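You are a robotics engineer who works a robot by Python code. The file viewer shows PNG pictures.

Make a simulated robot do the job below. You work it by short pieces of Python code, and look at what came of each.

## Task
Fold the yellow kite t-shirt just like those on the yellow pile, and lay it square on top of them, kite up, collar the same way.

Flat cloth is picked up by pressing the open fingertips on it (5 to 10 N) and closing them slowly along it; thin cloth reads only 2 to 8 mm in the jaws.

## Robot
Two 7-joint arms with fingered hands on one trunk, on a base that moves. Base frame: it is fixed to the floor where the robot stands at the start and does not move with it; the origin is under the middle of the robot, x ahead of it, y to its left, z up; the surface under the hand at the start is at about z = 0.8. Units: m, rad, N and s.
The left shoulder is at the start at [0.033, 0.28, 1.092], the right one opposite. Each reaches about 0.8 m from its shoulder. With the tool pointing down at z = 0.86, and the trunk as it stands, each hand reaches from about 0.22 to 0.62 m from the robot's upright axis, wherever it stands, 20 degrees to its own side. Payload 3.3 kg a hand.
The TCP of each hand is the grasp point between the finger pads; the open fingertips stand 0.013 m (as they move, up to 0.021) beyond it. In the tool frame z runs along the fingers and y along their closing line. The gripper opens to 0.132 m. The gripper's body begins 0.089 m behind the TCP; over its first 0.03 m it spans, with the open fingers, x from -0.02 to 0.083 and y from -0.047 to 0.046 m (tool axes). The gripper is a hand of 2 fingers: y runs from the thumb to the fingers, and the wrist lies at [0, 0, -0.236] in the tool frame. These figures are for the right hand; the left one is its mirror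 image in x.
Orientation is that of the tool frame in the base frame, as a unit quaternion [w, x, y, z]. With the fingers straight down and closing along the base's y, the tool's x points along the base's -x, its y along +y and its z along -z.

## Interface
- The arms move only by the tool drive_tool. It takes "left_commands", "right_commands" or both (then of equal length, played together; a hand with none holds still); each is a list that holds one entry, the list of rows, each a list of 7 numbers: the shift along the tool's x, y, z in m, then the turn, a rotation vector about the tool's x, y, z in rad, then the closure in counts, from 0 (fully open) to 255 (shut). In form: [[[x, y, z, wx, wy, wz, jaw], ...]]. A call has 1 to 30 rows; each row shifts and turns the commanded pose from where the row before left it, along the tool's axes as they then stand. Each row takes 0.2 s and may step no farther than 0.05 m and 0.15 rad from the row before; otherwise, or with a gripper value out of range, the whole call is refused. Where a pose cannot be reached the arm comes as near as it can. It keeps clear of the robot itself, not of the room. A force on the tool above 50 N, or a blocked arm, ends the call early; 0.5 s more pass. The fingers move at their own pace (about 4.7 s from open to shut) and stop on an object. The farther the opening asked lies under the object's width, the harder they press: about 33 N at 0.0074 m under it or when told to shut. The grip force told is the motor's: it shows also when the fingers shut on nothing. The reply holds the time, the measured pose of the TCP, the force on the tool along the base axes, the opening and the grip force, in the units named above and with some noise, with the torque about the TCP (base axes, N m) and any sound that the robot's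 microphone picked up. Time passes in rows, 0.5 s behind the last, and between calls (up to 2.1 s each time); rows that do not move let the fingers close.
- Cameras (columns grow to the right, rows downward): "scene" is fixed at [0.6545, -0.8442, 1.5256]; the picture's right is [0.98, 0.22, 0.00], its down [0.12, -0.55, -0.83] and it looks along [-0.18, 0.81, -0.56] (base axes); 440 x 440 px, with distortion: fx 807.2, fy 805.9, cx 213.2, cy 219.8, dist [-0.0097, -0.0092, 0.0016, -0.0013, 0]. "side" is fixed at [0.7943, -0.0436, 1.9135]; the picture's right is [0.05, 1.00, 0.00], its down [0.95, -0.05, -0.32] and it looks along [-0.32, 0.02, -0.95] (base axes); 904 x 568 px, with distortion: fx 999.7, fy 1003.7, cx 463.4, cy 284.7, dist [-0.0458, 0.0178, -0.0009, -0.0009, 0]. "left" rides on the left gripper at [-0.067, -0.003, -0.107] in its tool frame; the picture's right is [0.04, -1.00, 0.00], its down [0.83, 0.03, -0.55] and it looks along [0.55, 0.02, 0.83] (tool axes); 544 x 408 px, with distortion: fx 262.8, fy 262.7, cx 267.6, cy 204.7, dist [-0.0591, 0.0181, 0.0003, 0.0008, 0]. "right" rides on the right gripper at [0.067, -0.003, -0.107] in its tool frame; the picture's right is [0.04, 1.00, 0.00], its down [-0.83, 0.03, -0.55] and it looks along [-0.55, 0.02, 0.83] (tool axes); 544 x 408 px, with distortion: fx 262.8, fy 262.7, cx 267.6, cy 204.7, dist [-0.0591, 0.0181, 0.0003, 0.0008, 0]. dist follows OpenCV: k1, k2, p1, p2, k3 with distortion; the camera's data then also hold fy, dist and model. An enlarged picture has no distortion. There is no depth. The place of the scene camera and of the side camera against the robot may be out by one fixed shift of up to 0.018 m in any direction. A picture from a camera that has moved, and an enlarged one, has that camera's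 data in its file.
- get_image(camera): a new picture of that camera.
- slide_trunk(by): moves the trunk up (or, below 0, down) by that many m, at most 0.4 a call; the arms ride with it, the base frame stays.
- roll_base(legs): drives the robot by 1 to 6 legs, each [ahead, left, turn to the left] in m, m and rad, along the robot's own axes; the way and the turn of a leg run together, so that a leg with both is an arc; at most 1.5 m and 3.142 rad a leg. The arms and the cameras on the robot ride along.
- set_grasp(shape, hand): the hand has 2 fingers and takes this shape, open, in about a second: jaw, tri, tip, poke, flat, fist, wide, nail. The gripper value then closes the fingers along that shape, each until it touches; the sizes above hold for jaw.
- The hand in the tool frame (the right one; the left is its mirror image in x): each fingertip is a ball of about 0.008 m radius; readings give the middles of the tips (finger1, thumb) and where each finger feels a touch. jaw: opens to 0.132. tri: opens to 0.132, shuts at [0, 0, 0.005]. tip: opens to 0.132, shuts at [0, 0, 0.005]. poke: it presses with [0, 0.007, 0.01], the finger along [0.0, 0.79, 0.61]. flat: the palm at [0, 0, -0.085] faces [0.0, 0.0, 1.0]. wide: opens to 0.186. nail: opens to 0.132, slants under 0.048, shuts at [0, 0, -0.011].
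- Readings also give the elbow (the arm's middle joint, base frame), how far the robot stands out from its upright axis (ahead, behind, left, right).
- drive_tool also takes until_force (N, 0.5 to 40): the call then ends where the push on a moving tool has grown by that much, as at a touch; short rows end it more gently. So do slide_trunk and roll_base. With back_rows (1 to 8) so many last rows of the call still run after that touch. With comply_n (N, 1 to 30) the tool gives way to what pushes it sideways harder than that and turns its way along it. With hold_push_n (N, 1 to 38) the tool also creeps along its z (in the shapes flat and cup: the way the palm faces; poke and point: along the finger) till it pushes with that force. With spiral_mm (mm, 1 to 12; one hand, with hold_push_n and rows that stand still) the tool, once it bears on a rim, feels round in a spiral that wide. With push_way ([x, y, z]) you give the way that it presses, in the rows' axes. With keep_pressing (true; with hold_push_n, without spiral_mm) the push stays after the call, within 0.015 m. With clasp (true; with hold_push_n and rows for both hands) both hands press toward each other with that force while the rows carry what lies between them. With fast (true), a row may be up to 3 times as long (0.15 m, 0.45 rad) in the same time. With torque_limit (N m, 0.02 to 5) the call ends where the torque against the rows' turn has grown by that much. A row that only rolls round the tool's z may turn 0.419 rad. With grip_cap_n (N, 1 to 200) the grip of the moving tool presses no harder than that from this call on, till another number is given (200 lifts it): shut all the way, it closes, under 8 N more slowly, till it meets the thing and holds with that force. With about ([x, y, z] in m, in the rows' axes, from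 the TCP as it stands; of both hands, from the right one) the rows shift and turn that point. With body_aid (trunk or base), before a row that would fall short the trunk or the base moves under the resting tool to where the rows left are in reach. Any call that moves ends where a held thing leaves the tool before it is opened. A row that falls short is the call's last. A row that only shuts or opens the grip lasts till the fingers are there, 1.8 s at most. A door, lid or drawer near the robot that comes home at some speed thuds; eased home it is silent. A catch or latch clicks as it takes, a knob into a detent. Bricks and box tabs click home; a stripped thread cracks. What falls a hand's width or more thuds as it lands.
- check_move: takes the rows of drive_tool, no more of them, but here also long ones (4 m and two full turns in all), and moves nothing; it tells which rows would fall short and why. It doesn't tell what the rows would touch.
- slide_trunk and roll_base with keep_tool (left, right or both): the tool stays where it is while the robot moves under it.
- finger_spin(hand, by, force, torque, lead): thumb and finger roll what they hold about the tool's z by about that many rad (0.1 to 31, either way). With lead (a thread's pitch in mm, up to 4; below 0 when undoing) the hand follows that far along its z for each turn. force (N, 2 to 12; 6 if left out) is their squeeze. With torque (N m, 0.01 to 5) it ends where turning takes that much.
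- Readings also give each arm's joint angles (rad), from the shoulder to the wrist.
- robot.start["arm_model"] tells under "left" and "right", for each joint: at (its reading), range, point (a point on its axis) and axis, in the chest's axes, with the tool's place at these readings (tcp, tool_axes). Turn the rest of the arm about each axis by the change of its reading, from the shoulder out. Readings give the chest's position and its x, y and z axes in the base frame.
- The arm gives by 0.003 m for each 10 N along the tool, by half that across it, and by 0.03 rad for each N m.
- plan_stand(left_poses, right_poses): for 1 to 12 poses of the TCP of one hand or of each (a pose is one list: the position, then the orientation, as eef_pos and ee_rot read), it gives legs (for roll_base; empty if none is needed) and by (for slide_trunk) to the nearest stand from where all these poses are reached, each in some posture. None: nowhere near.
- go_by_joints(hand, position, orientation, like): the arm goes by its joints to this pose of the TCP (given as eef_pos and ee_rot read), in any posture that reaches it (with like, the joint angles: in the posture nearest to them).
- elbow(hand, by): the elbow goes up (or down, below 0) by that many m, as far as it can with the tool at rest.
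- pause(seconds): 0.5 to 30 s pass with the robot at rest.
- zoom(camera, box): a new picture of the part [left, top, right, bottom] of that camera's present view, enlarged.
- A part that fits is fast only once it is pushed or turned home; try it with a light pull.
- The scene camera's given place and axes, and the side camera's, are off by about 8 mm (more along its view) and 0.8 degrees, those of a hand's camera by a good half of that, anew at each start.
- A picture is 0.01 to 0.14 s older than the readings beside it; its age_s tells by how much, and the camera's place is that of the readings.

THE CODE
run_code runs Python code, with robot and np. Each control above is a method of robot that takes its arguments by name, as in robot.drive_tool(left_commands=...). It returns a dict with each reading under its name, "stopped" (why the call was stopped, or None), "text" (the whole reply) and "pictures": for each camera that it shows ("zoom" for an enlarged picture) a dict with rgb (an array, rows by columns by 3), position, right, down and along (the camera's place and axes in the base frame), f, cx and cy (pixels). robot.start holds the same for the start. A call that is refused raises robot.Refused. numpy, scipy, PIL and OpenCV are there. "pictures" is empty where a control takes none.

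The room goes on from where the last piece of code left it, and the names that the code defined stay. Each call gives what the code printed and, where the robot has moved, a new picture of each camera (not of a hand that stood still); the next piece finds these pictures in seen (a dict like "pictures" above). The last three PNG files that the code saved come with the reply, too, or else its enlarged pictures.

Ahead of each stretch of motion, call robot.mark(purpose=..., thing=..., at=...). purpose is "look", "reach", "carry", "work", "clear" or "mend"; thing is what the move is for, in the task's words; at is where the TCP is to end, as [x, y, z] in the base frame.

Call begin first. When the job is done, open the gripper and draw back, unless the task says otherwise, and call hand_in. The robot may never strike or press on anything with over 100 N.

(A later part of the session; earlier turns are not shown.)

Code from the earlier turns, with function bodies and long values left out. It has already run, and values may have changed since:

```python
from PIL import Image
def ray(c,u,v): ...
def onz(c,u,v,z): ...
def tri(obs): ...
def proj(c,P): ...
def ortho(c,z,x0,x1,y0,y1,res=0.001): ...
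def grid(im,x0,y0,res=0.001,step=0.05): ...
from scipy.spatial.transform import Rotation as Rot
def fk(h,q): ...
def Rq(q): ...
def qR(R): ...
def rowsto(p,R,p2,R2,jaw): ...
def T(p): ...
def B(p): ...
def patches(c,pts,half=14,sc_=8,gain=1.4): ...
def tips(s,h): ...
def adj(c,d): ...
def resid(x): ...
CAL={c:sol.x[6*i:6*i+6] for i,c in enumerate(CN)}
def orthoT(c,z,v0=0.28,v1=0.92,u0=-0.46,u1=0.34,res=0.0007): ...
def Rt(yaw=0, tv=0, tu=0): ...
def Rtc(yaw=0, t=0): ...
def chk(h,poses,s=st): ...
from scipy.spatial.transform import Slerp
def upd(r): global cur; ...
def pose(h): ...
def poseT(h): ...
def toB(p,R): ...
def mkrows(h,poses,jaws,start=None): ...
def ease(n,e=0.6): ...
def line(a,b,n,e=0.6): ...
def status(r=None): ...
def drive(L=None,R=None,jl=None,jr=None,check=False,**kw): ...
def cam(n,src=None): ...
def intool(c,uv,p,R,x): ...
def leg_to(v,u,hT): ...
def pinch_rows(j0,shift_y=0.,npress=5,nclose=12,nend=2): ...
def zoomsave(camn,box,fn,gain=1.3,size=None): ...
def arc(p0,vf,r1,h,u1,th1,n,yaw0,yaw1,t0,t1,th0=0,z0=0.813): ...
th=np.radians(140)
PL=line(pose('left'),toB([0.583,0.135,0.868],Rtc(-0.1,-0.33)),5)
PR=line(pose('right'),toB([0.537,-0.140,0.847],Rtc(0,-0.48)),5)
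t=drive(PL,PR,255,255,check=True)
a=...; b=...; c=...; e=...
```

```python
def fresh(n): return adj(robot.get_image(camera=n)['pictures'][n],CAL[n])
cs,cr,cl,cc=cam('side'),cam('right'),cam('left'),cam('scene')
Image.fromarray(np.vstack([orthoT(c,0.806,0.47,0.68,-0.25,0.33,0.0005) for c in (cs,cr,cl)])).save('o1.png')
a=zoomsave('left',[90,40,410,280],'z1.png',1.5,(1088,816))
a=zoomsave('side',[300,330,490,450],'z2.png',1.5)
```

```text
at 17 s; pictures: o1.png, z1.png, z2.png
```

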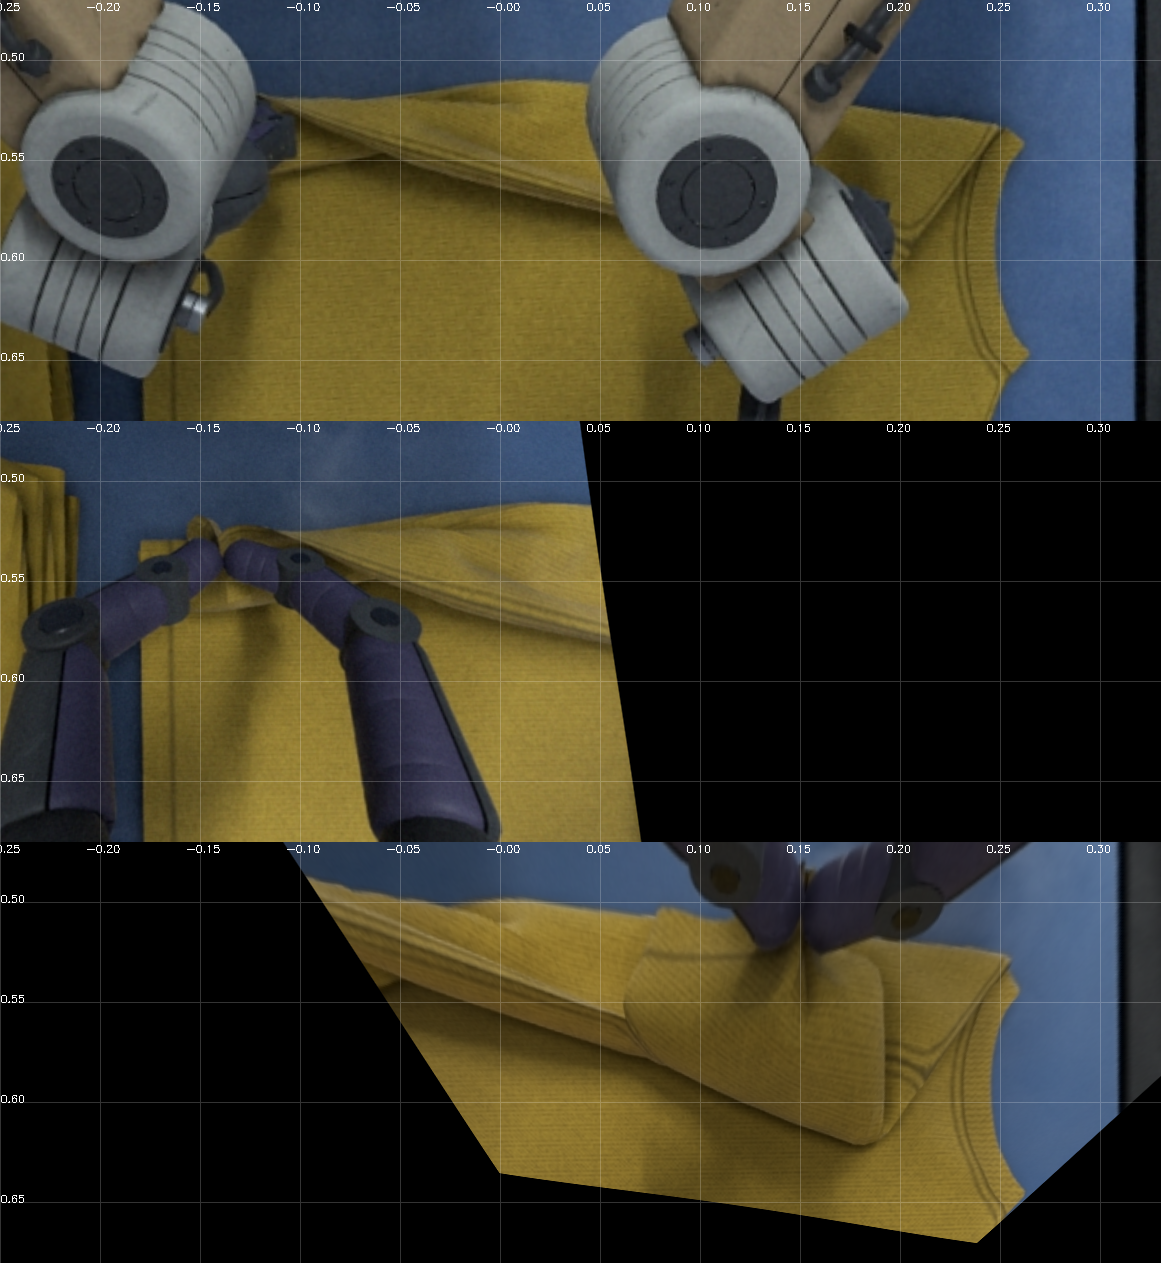

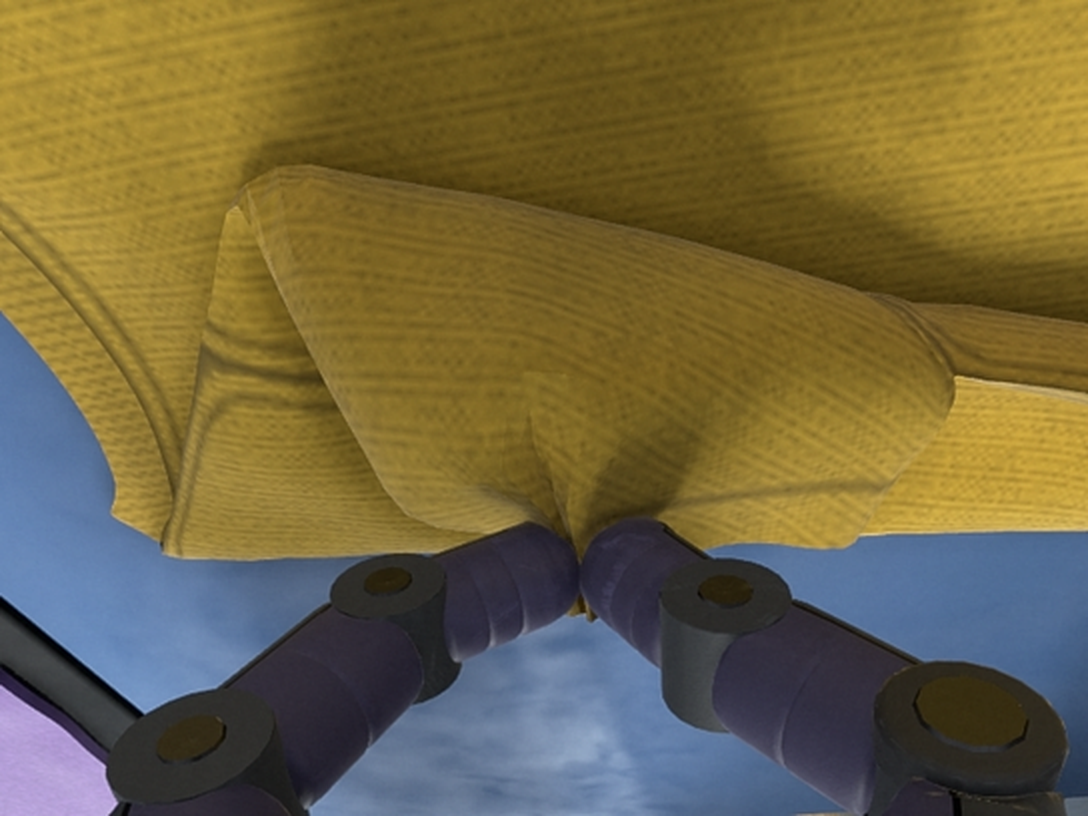

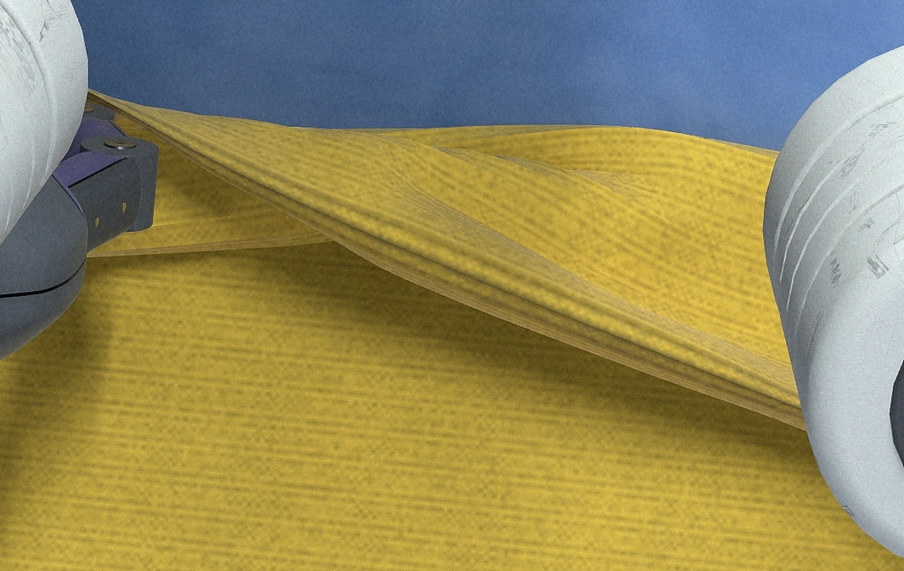

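```python
from scipy.interpolate import CubicSpline
def spline(h,keys,n,e=0.5,start=None):
    # keys: list of (pT, R_T); smooth path from the present pose through them
    p,R=poseT(h) if start is None else start;Ps=[p]+[np.array(k[0],float) for k in keys];Rs=[R]+[k[1] for k in keys]
    dd=[np.linalg.norm(Ps[i+1]-Ps[i])+0.08*np.linalg.norm(Rot.from_matrix(Rs[i].T@Rs[i+1]).as_rotvec())+1e-4 for i in range(len(keys))]
    t=np.concatenate([[0],np.cumsum(dd)]);t/=t[-1]
    return spline_t(Ps,Rs,t,n,e)
def spline_t(Ps,Rs,t,n,e=0.5):
    from scipy.interpolate import PchipInterpolator
    cs_=PchipInterpolator(t,np.array(Ps));sl=Slerp(t,Rot.from_matrix(Rs))
    return [toB(cs_(min(s,1)),sl(min(s,1)).as_matrix()) for s in ease(n,e)]
def path2(kl,kr,t,n,e=0.5):
    out=[]
    for h,k in(('left',kl),('right',kr)):
        if k is None: out.append(None);continue
        p,R=poseT(h);out.append(spline_t([p]+[np.array(a[0],float) for a in k],[R]+[a[1] for a in k],[0]+list(t),n,e))
    return out
PL,PR=path2([([0.555,0.134,0.912],Rtc(0.1,-0.35)),([0.52,0.132,0.935],Rtc(0.2,-0.45)),([0.488,0.131,0.922],Rtc(0.25,-0.55))],
            [([0.528,-0.14,0.866],Rtc(-0.1,-0.5)),([0.512,-0.14,0.876],Rtc(-0.2,-0.58)),([0.492,-0.14,0.866],Rtc(-0.3,-0.7))],[0.38,0.7,1],10)
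t=drive(PL,PR,255,255,check=True)
if 'short' not in t:
    robot.mark(purpose='mend',thing='fold line of the near side of the yellow kite t-shirt',at=list(map(float,PL[-1][0])))
    r=drive(PL,PR,255,255);status()
    Image.fromarray(np.vstack([orthoT(fresh(n),0.806,0.44,0.65,-0.25,0.33,0.0005) for n in('side','right','left')])).save('o1.png')
```

```text
every row is in reach
left fingertips at the last pose, as now bent (base frame): [[0.502, 0.056, 0.921], [0.503, 0.04, 0.921]]
right fingertips at the last pose, as now bent (base frame): [[0.464, -0.212, 0.864], [0.457, -0.226, 0.865]]
t 19.7 stopped None base [0.1496, -0.038, -0.166] chest [0.1687, -0.0437, 1.0923]
left T [0.4887 0.1312 0.9229] z-axis [-0.51 -0.14 -0.85] F [-0.  -0.3  0.2] gap 0.0109 grip 33.0 elbow [0.443 0.292 1.234] 
   q [2.199, 0.175, -2.168, 1.449, -1.251, 1.155, -1.73] tips [[-0.0001, 0.0066, 0.0018], [-0.0005, -0.0087, 0.0023]]
right T [ 0.4914 -0.1399  0.866 ] z-axis [-0.62  0.19 -0.76] F [0.1 0.1 0.2] gap 0.0129 grip 32.6 elbow [ 0.468 -0.289  1.176] 
   q [1.988, 0.049, -2.251, 1.206, -1.25, 1.246, 1.312] tips [[0.0001, 0.0064, 0.0019], [0.0, -0.0084, 0.0011]]
at 20 s; pictures: scene, right, left, side, o1.png
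```

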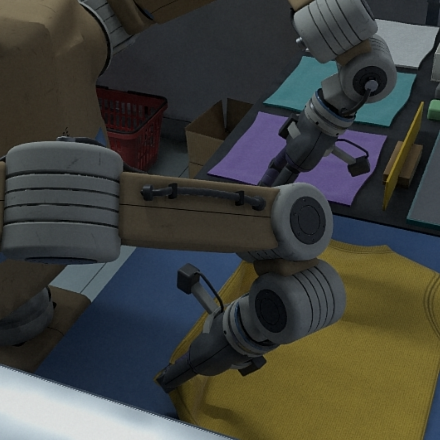

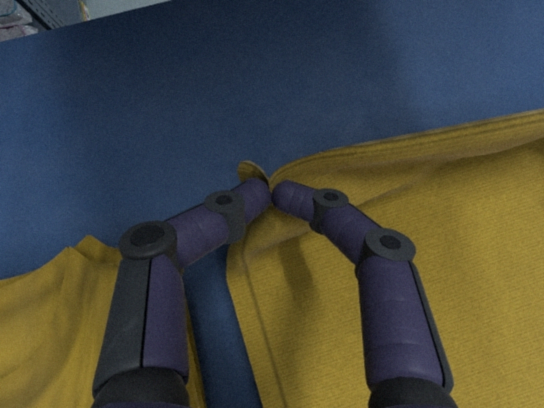

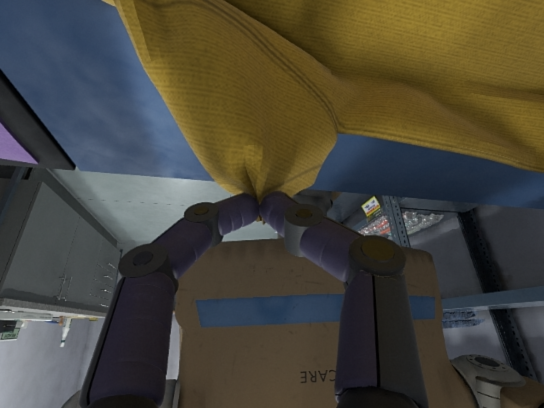

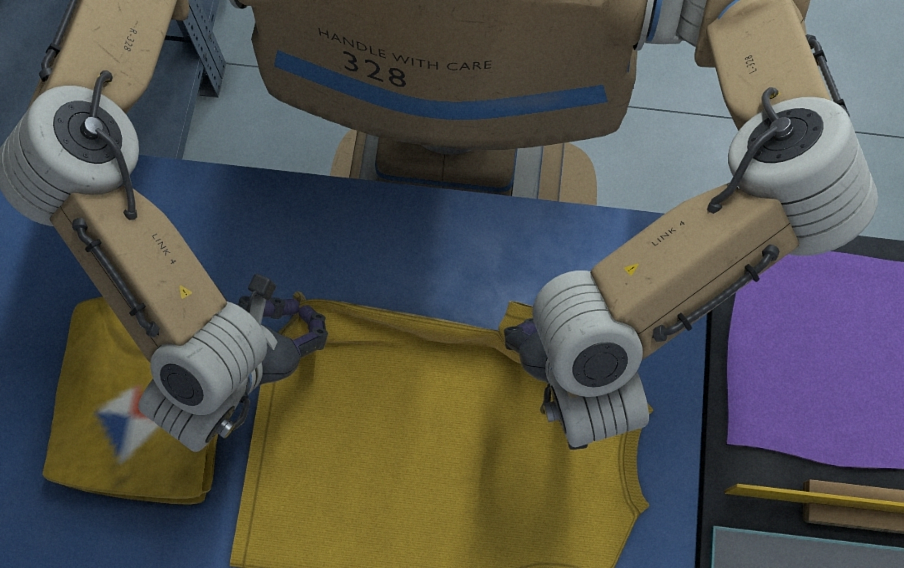

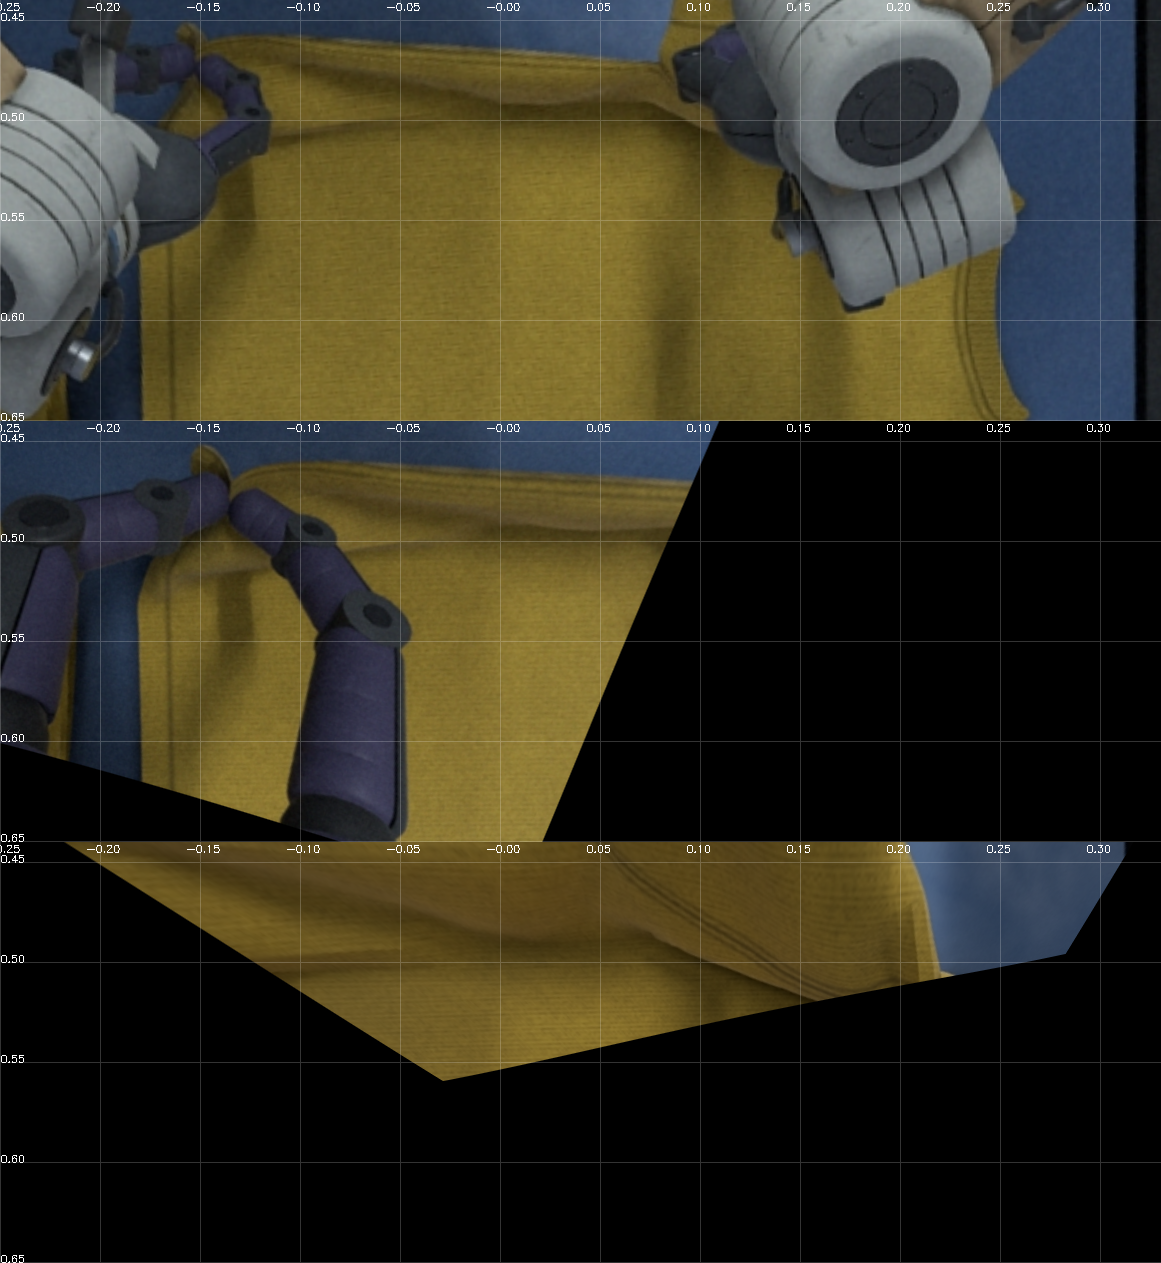

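```python
PL,PR=path2([([0.528,0.132,0.912],Rtc(0.25,-0.5)),([0.565,0.133,0.888],Rtc(0.2,-0.42)),([0.592,0.134,0.862],Rtc(0.15,-0.33))],
            [([0.508,-0.14,0.862],Rtc(-0.3,-0.66)),([0.526,-0.141,0.854],Rtc(-0.3,-0.6)),([0.541,-0.142,0.843],Rtc(-0.3,-0.55))],[0.33,0.68,1],10)
t=drive(PL,PR,255,255,check=True)
if 'short' not in t:
    robot.mark(purpose='work',thing='near side of the yellow kite t-shirt',at=list(map(float,PL[-1][0])))
    r=drive(PL,PR,255,255);status()
    Image.fromarray(np.vstack([orthoT(fresh(n),0.806,0.47,0.68,-0.25,0.33,0.0005) for n in('side','right','left')])).save('o1.png')
```

```text
every row is in reach
left fingertips at the last pose, as now bent (base frame): [[0.605, 0.041, 0.86], [0.605, 0.025, 0.86]]
right fingertips at the last pose, as now bent (base frame): [[0.513, -0.222, 0.841], [0.506, -0.237, 0.842]]
t 22.6 stopped None base [0.1496, -0.038, -0.166] chest [0.1689, -0.0439, 1.0923]
left T [0.5919 0.1334 0.8615] z-axis [-0.32 -0.04 -0.95] F [-0.2 -0.1  0.4] gap 0.0109 grip 33.4 elbow [0.458 0.221 1.198] 
   q [2.087, -0.087, -2.492, 1.045, -1.042, 1.155, -1.902] tips [[-0.0001, 0.0066, 0.0018], [-0.0005, -0.0087, 0.0023]]
right T [ 0.5412 -0.1421  0.843 ] z-axis [-0.5   0.15 -0.85] F [ 0.3 -0.   0.2] gap 0.0129 grip 33.1 elbow [ 0.468 -0.263  1.167] 
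   q [1.967, -0.051, -2.372, 1.03, -1.178, 1.225, 1.292] tips [[0.0001, 0.0064, 0.0019], [0.0, -0.0084, 0.0011]]
at 23 s; pictures: scene, right, left, side, o1.png
```

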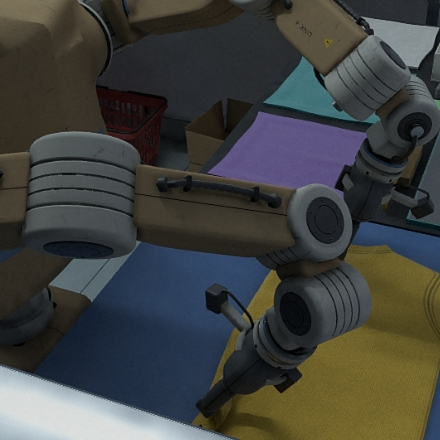

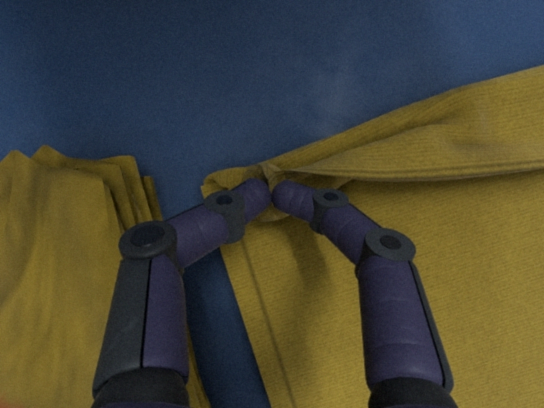

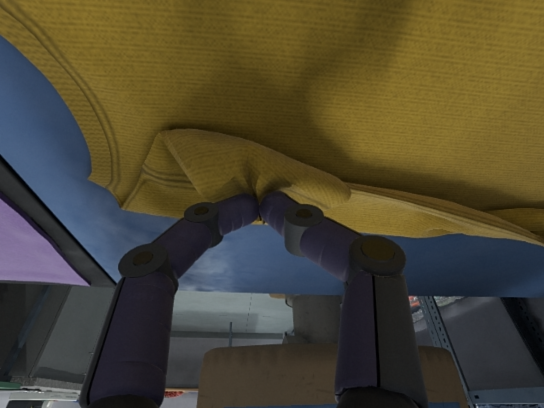

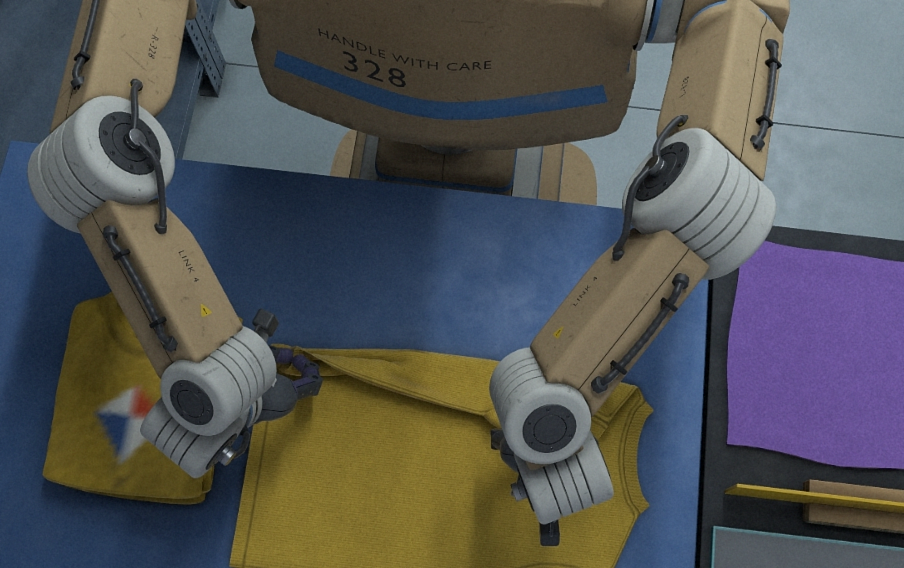

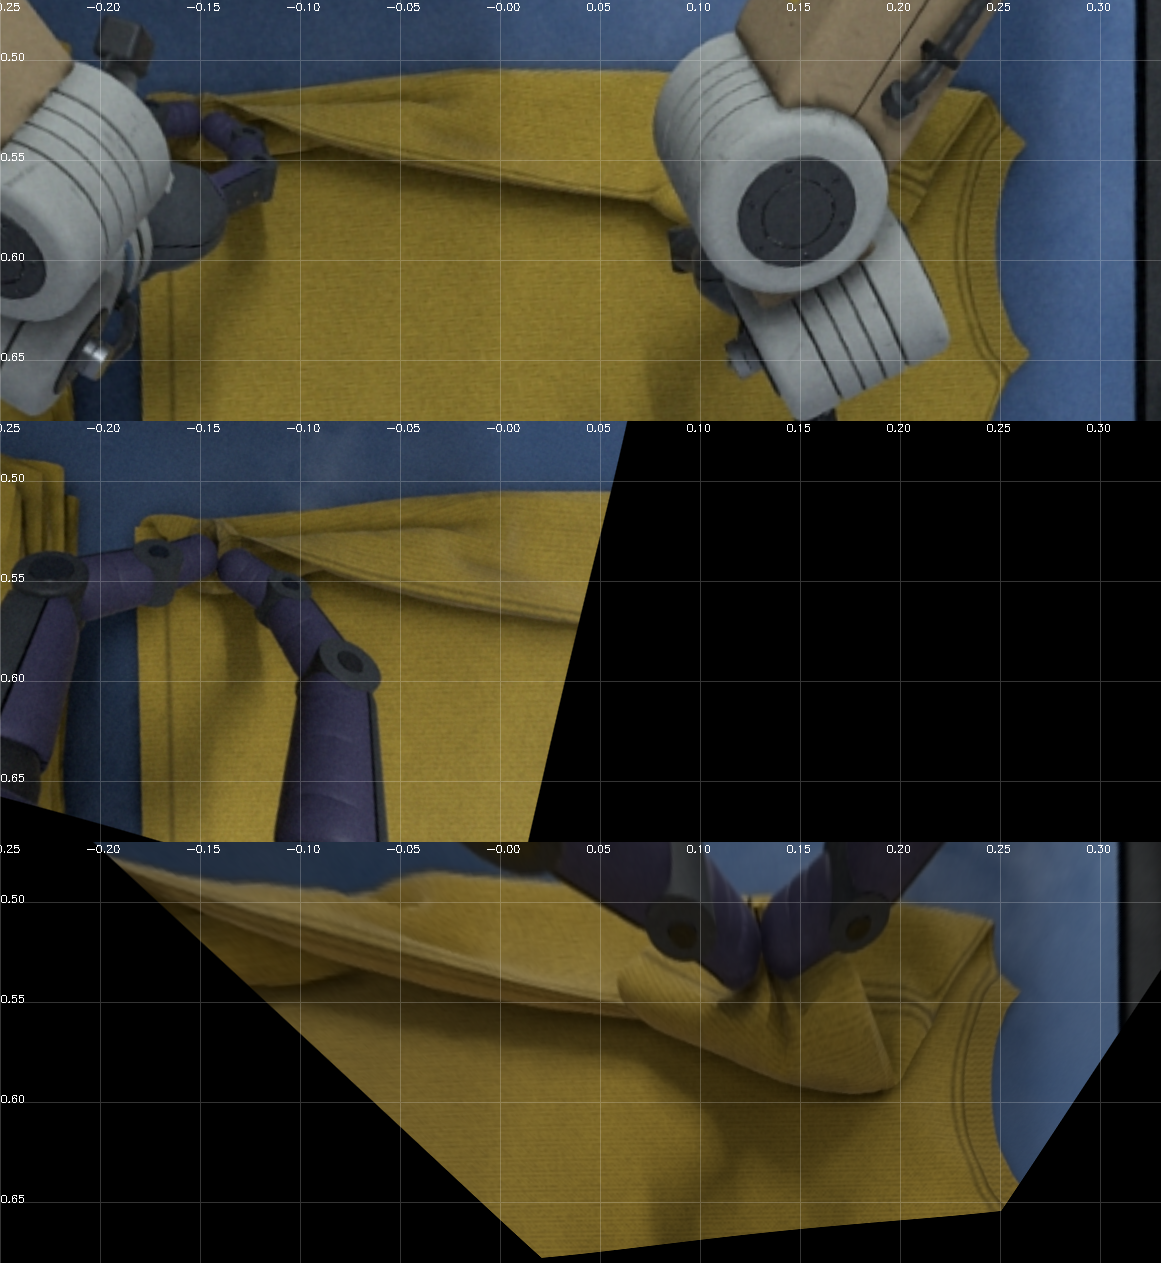

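```python
PL=line(pose('left'),toB([0.624,0.134,0.838],Rtc(0.05,-0.2)),5);PR=line(pose('right'),toB([0.563,-0.143,0.830],Rtc(-0.3,-0.47)),5)
t=drive(PL,PR,255,255,check=True)
if 'short' not in t:
    robot.mark(purpose='work',thing='near side of the yellow kite t-shirt',at=list(map(float,PL[-1][0])))
    r=drive(PL,PR,255,255);status()
    Image.fromarray(np.vstack([orthoT(fresh(n),0.806,0.47,0.68,-0.25,0.33,0.0005) for n in('side','right','left')])).save('o1.png')
    a=zoomsave('right',[180,120,380,270],None,1.6);b=zoomsave('left',[140,110,380,290],None,1.6)
    c=zoomsave('scene',[180,350,270,440],None,2.0,(544,544));e=zoomsave('scene',[290,200,420,330],None,1.5,(544,544))
    Image.fromarray(np.vstack([np.hstack([a[:408,:544],b[:408,:544]]),np.hstack([c,e])])).save('z1.png')
```

```text
every row is in reach
left fingertips at the last pose, as now bent (base frame): [[0.638, 0.037, 0.836], [0.636, 0.021, 0.836]]
right fingertips at the last pose, as now bent (base frame): [[0.534, -0.227, 0.828], [0.527, -0.241, 0.829]]
t 24.2 stopped None base [0.1496, -0.038, -0.166] chest [0.1689, -0.0439, 1.0923]
left T [0.6241 0.1335 0.8381] z-axis [-0.2  -0.01 -0.98] F [ 0.  -0.3  0.1] gap 0.0109 grip 33.1 elbow [0.462 0.217 1.186] 
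   q [2.047, -0.106, -2.508, 1.014, -0.962, 1.023, -1.937] tips [[-0.0001, 0.0066, 0.0018], [-0.0005, -0.0087, 0.0023]]
right T [ 0.5631 -0.1435  0.8299] z-axis [-0.43  0.13 -0.89] F [-0.2  0.3  0.3] gap 0.0129 grip 32.6 elbow [ 0.469 -0.254  1.16 ] 
   q [1.946, -0.079, -2.395, 0.967, -1.152, 1.173, 1.295] tips [[0.0001, 0.0064, 0.0019], [0.0, -0.0084, 0.0011]]
at 24 s; pictures: scene, right, left, side, o1.png, z1.png
```

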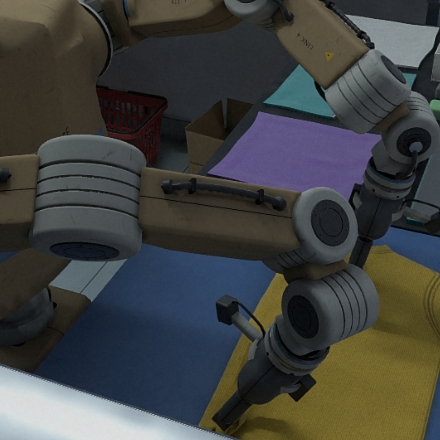

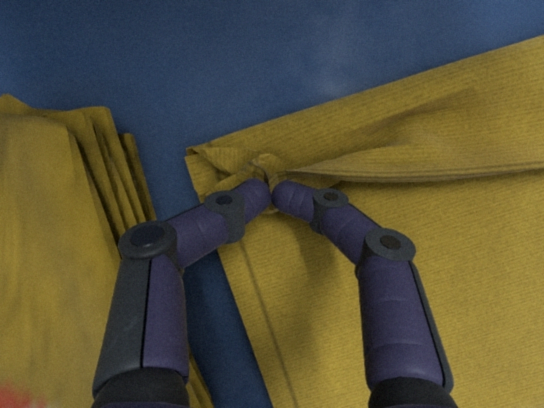

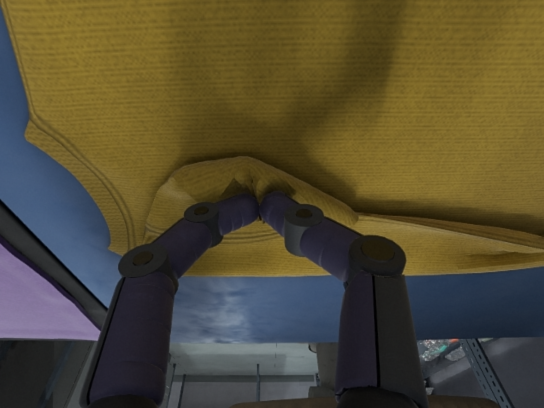

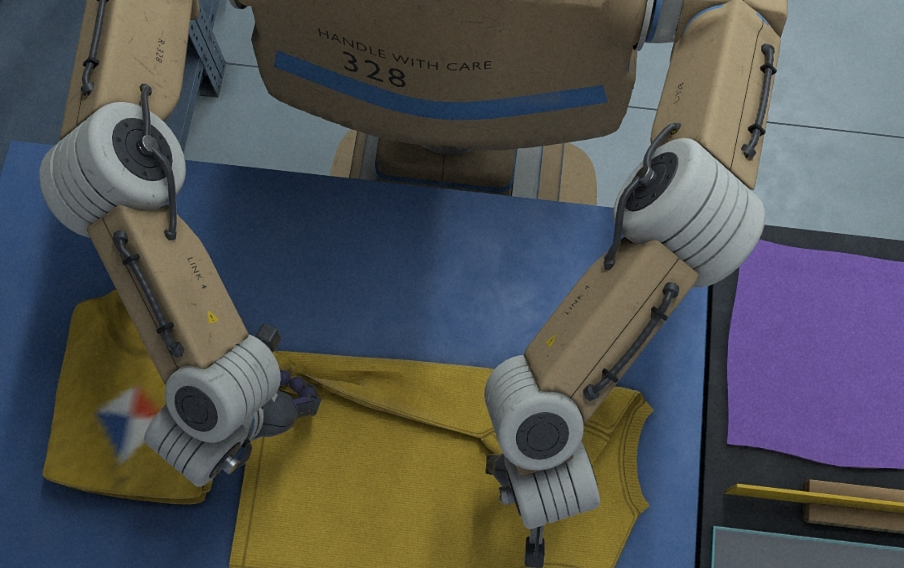

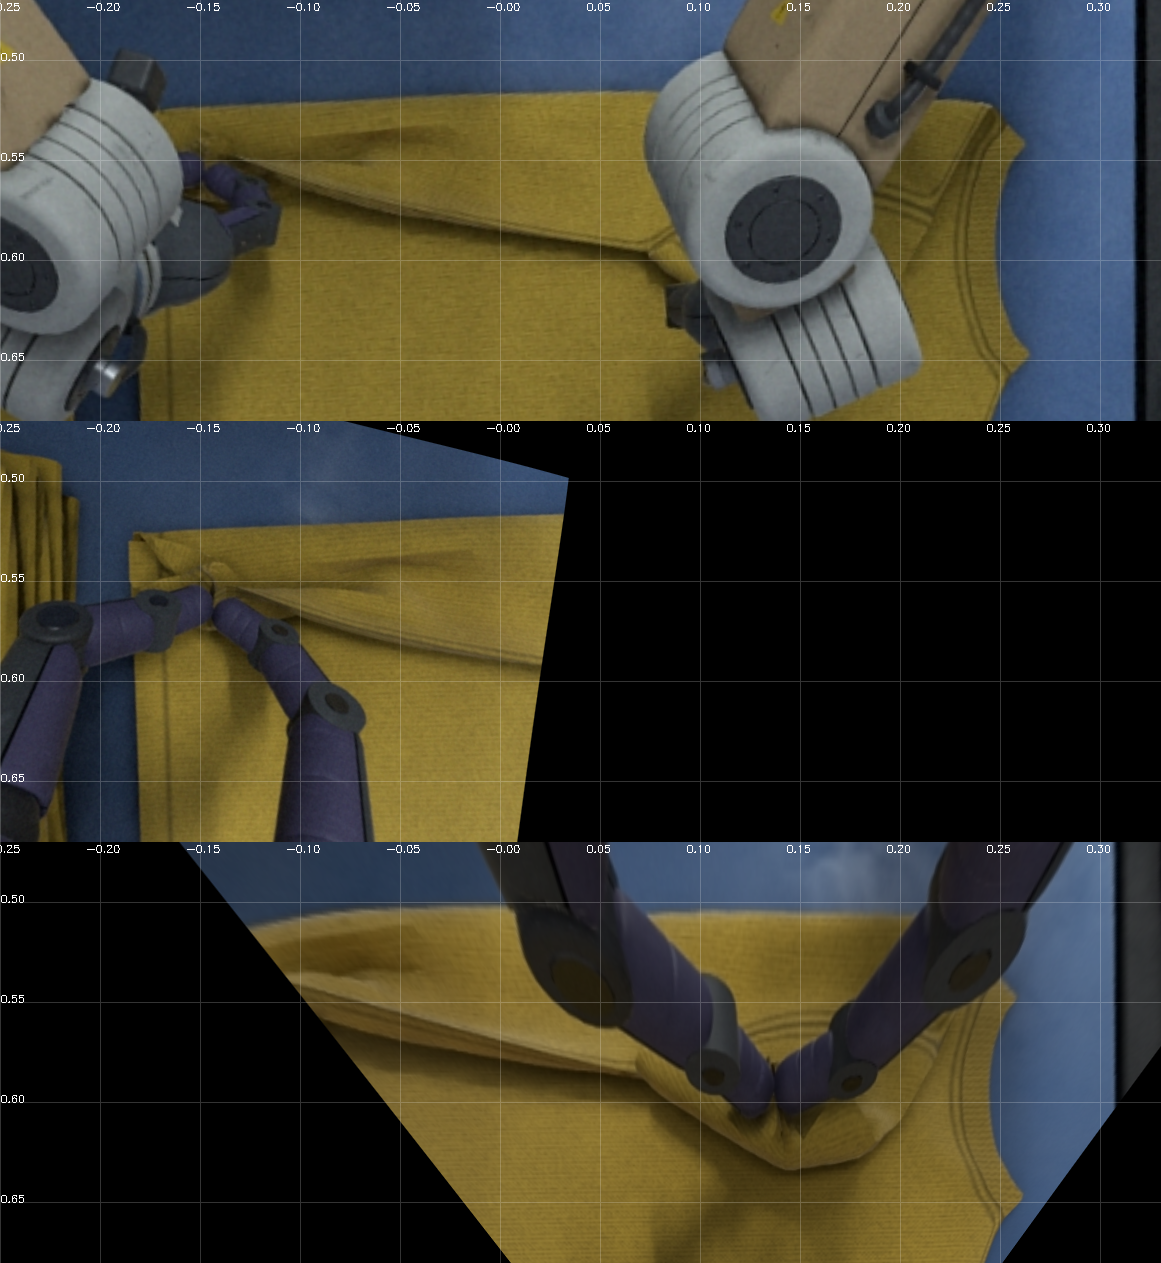

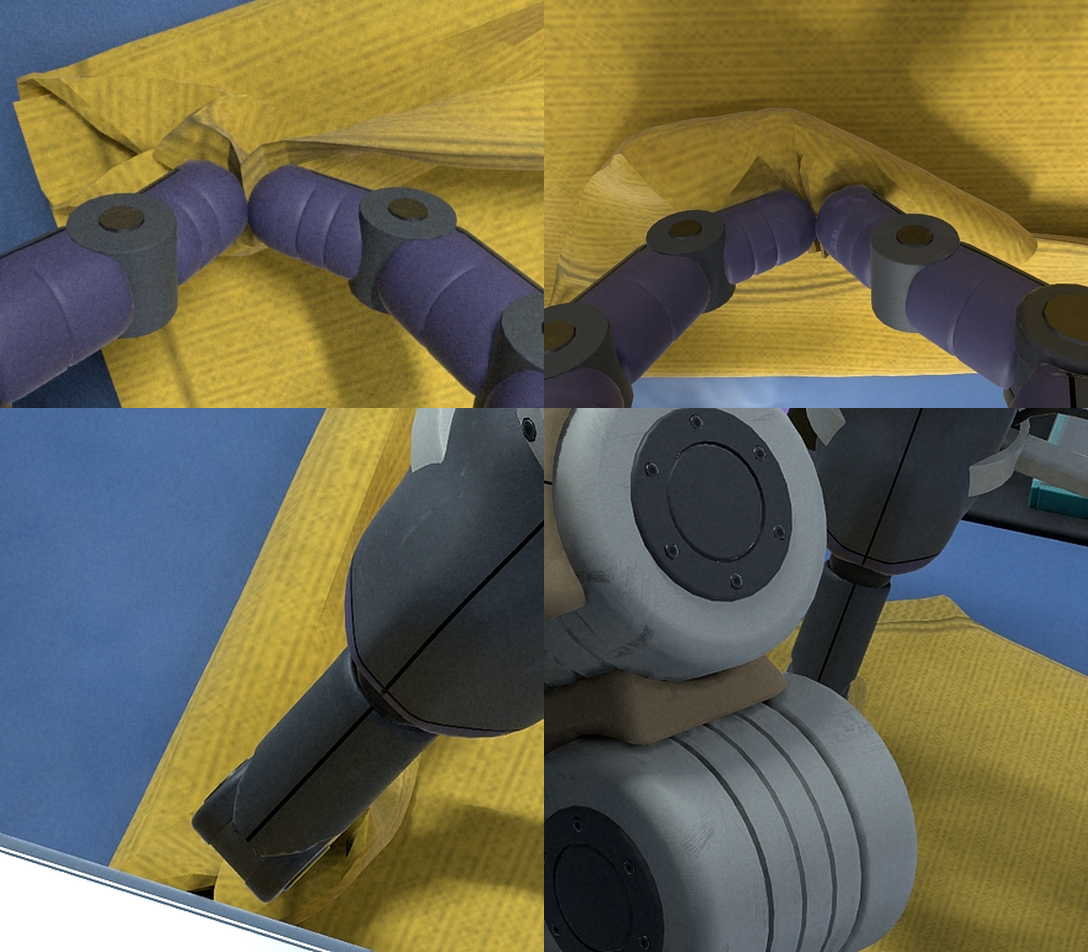

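```python
robot.mark(purpose='clear',thing='near side of the yellow kite t-shirt',at=list(map(float,pose('left')[0])))
r=upd(robot.drive_tool(left_commands=[[[0,0,0,0,0,0,190]]],right_commands=[[[0,0,0,0,0,0,190]]]));status()
def look(v0=0.47,v1=0.70,u0=-0.25,u1=0.33,z=0.806,names=('side','right','left'),res=0.0005,fn='o1.png'):
    Image.fromarray(np.vstack([orthoT(fresh(n),z,v0,v1,u0,u1,res) for n in names])).save(fn)
def tipsview(fn='z1.png'):
    a=zoomsave('right',[150,100,390,280],None,1.6);b=zoomsave('left',[140,100,380,280],None,1.6)
    Image.fromarray(np.hstack([a[:408,:544],b[:408,:544]])).resize((1500,562),Image.LANCZOS).save(fn)
look();tipsview()
```

```text
t 25.5 stopped None base [0.1496, -0.038, -0.166] chest [0.1689, -0.044, 1.0923]
left T [0.6241 0.1336 0.8382] z-axis [-0.2  -0.01 -0.98] F [ 0.5 -0.   0.1] gap 0.0333 grip 0.1 elbow [0.462 0.217 1.186] 
   q [2.047, -0.105, -2.506, 1.016, -0.963, 1.021, -1.937] tips [[-0.0004, 0.0243, 0.0055], [0.0002, -0.0249, 0.0046]]
right T [ 0.5634 -0.143   0.8299] z-axis [-0.43  0.13 -0.89] F [ 0.  -0.2  0.5] gap 0.0347 grip 0.1 elbow [ 0.469 -0.254  1.16 ] 
   q [1.944, -0.079, -2.395, 0.965, -1.152, 1.173, 1.297] tips [[0.0002, 0.024, 0.0059], [0.0002, -0.0249, 0.0048]]
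at 26 s; pictures: scene, right, left, side, o1.png, z1.png
```

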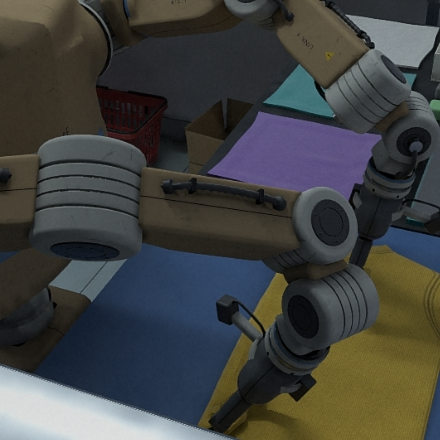

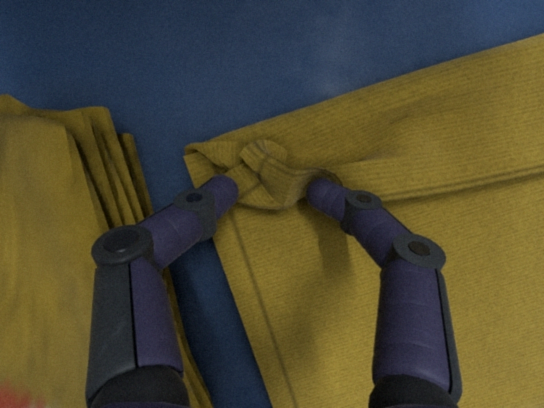

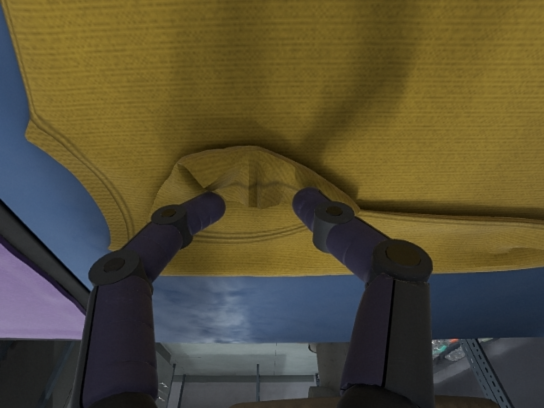

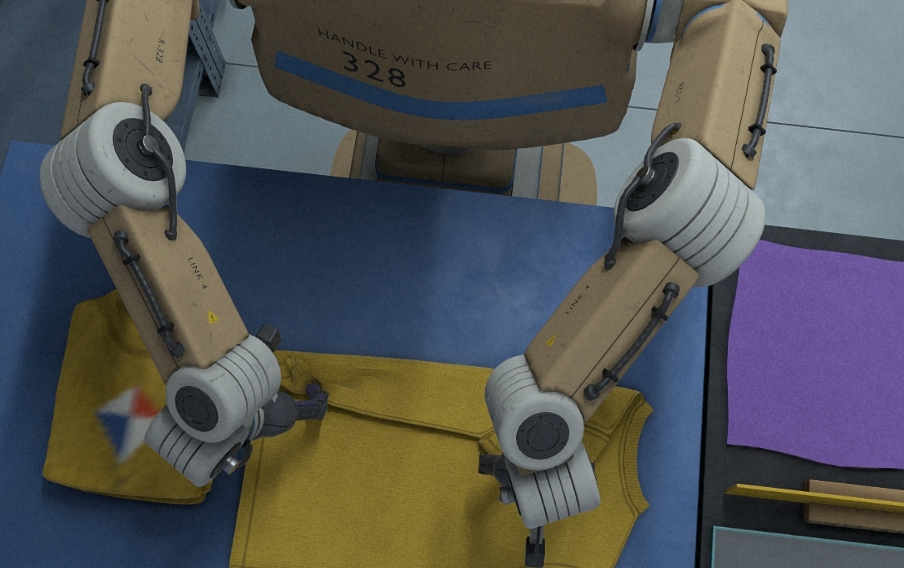

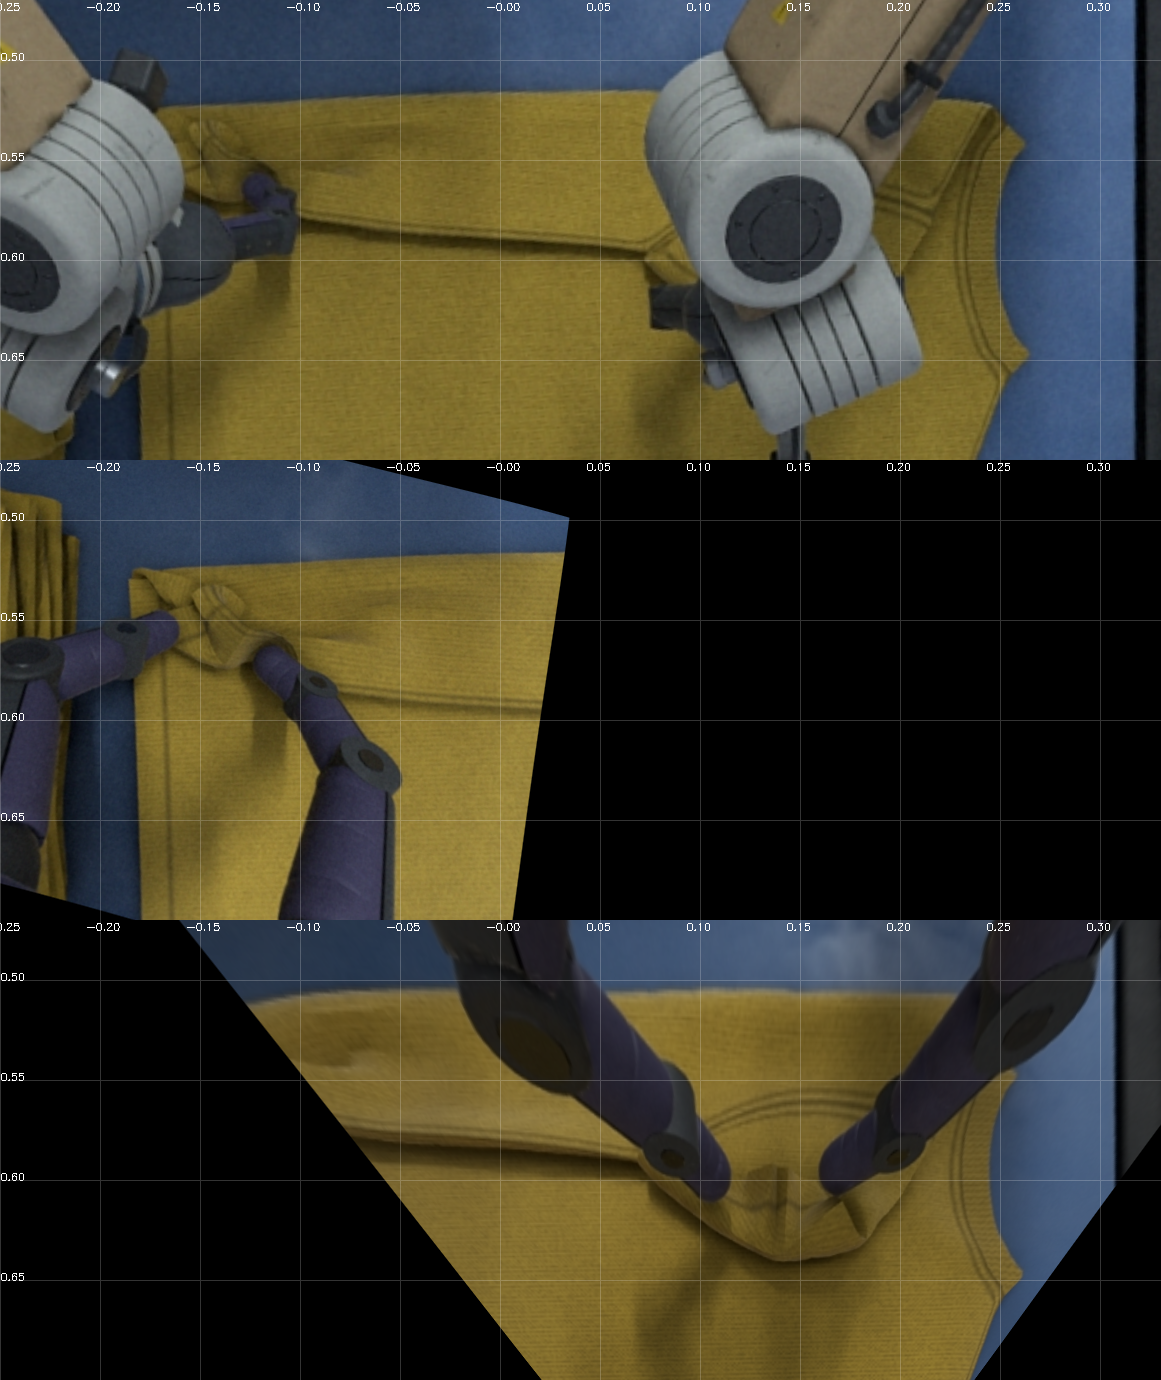

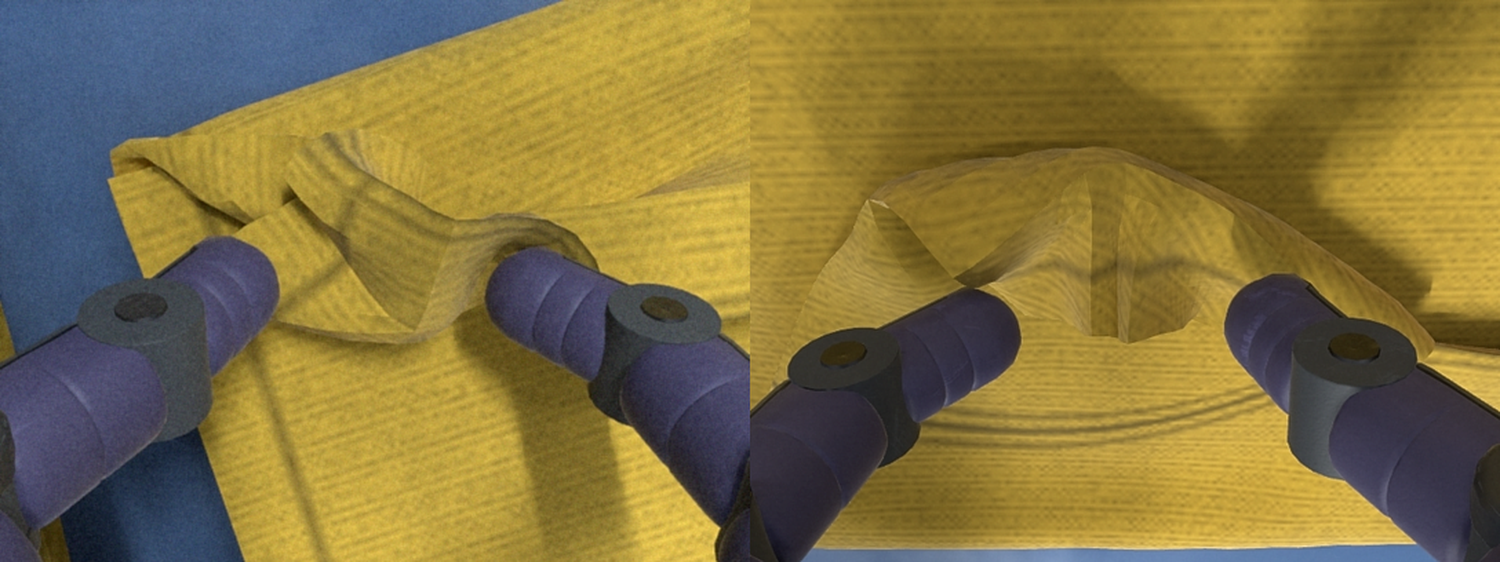

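```python
PL,PR=path2([([0.655,0.134,0.834],Rtc(0,-0.02)),([0.68,0.132,0.836],Rtc(-0.05,0.12)),([0.72,0.13,0.875],Rtc(-0.2,0.3))],
            [([0.59,-0.146,0.827],Rtc(-0.22,-0.3)),([0.612,-0.147,0.830],Rtc(-0.15,-0.17)),([0.65,-0.147,0.875],Rtc(0,0.05))],[0.3,0.58,1],11)
t=drive(PL,PR,190,190,check=True)
if 'short' not in t:
    robot.mark(purpose='clear',thing='near side of the yellow kite t-shirt',at=list(map(float,PL[-1][0])))
    r=drive(PL,PR,190,190);status()
    look(0.47,0.75,names=('side','left'))
```

```text
every row is in reach
left fingertips at the last pose, as now bent (base frame): [[0.742, 0.033, 0.87], [0.724, -0.014, 0.87]]
right fingertips at the last pose, as now bent (base frame): [[0.621, -0.227, 0.87], [0.613, -0.276, 0.87]]
t 28.3 stopped None base [0.1496, -0.038, -0.166] chest [0.1689, -0.0438, 1.0922]
left T [0.7197 0.1304 0.8745] z-axis [ 0.29 -0.06 -0.96] F [ 0.1 -0.3  0.3] gap 0.033 grip 0.0 elbow [0.458 0.269 1.205] 
   q [2.091, 0.093, -2.217, 1.201, -0.965, 0.391, -2.152] tips [[-0.0004, 0.0243, 0.0055], [0.0002, -0.0249, 0.0046]]
right T [ 0.6494 -0.1471  0.8755] z-axis [ 0.05  0.   -1.  ] F [-0.6  0.6  0.3] gap 0.0343 grip 0.0 elbow [ 0.45  -0.27   1.218] 
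   q [2.143, -0.017, -2.253, 1.201, -1.073, 0.661, 1.223] tips [[0.0002, 0.024, 0.0059], [0.0002, -0.0249, 0.0048]]
at 28 s; pictures: scene, right, left, side, o1.png
```

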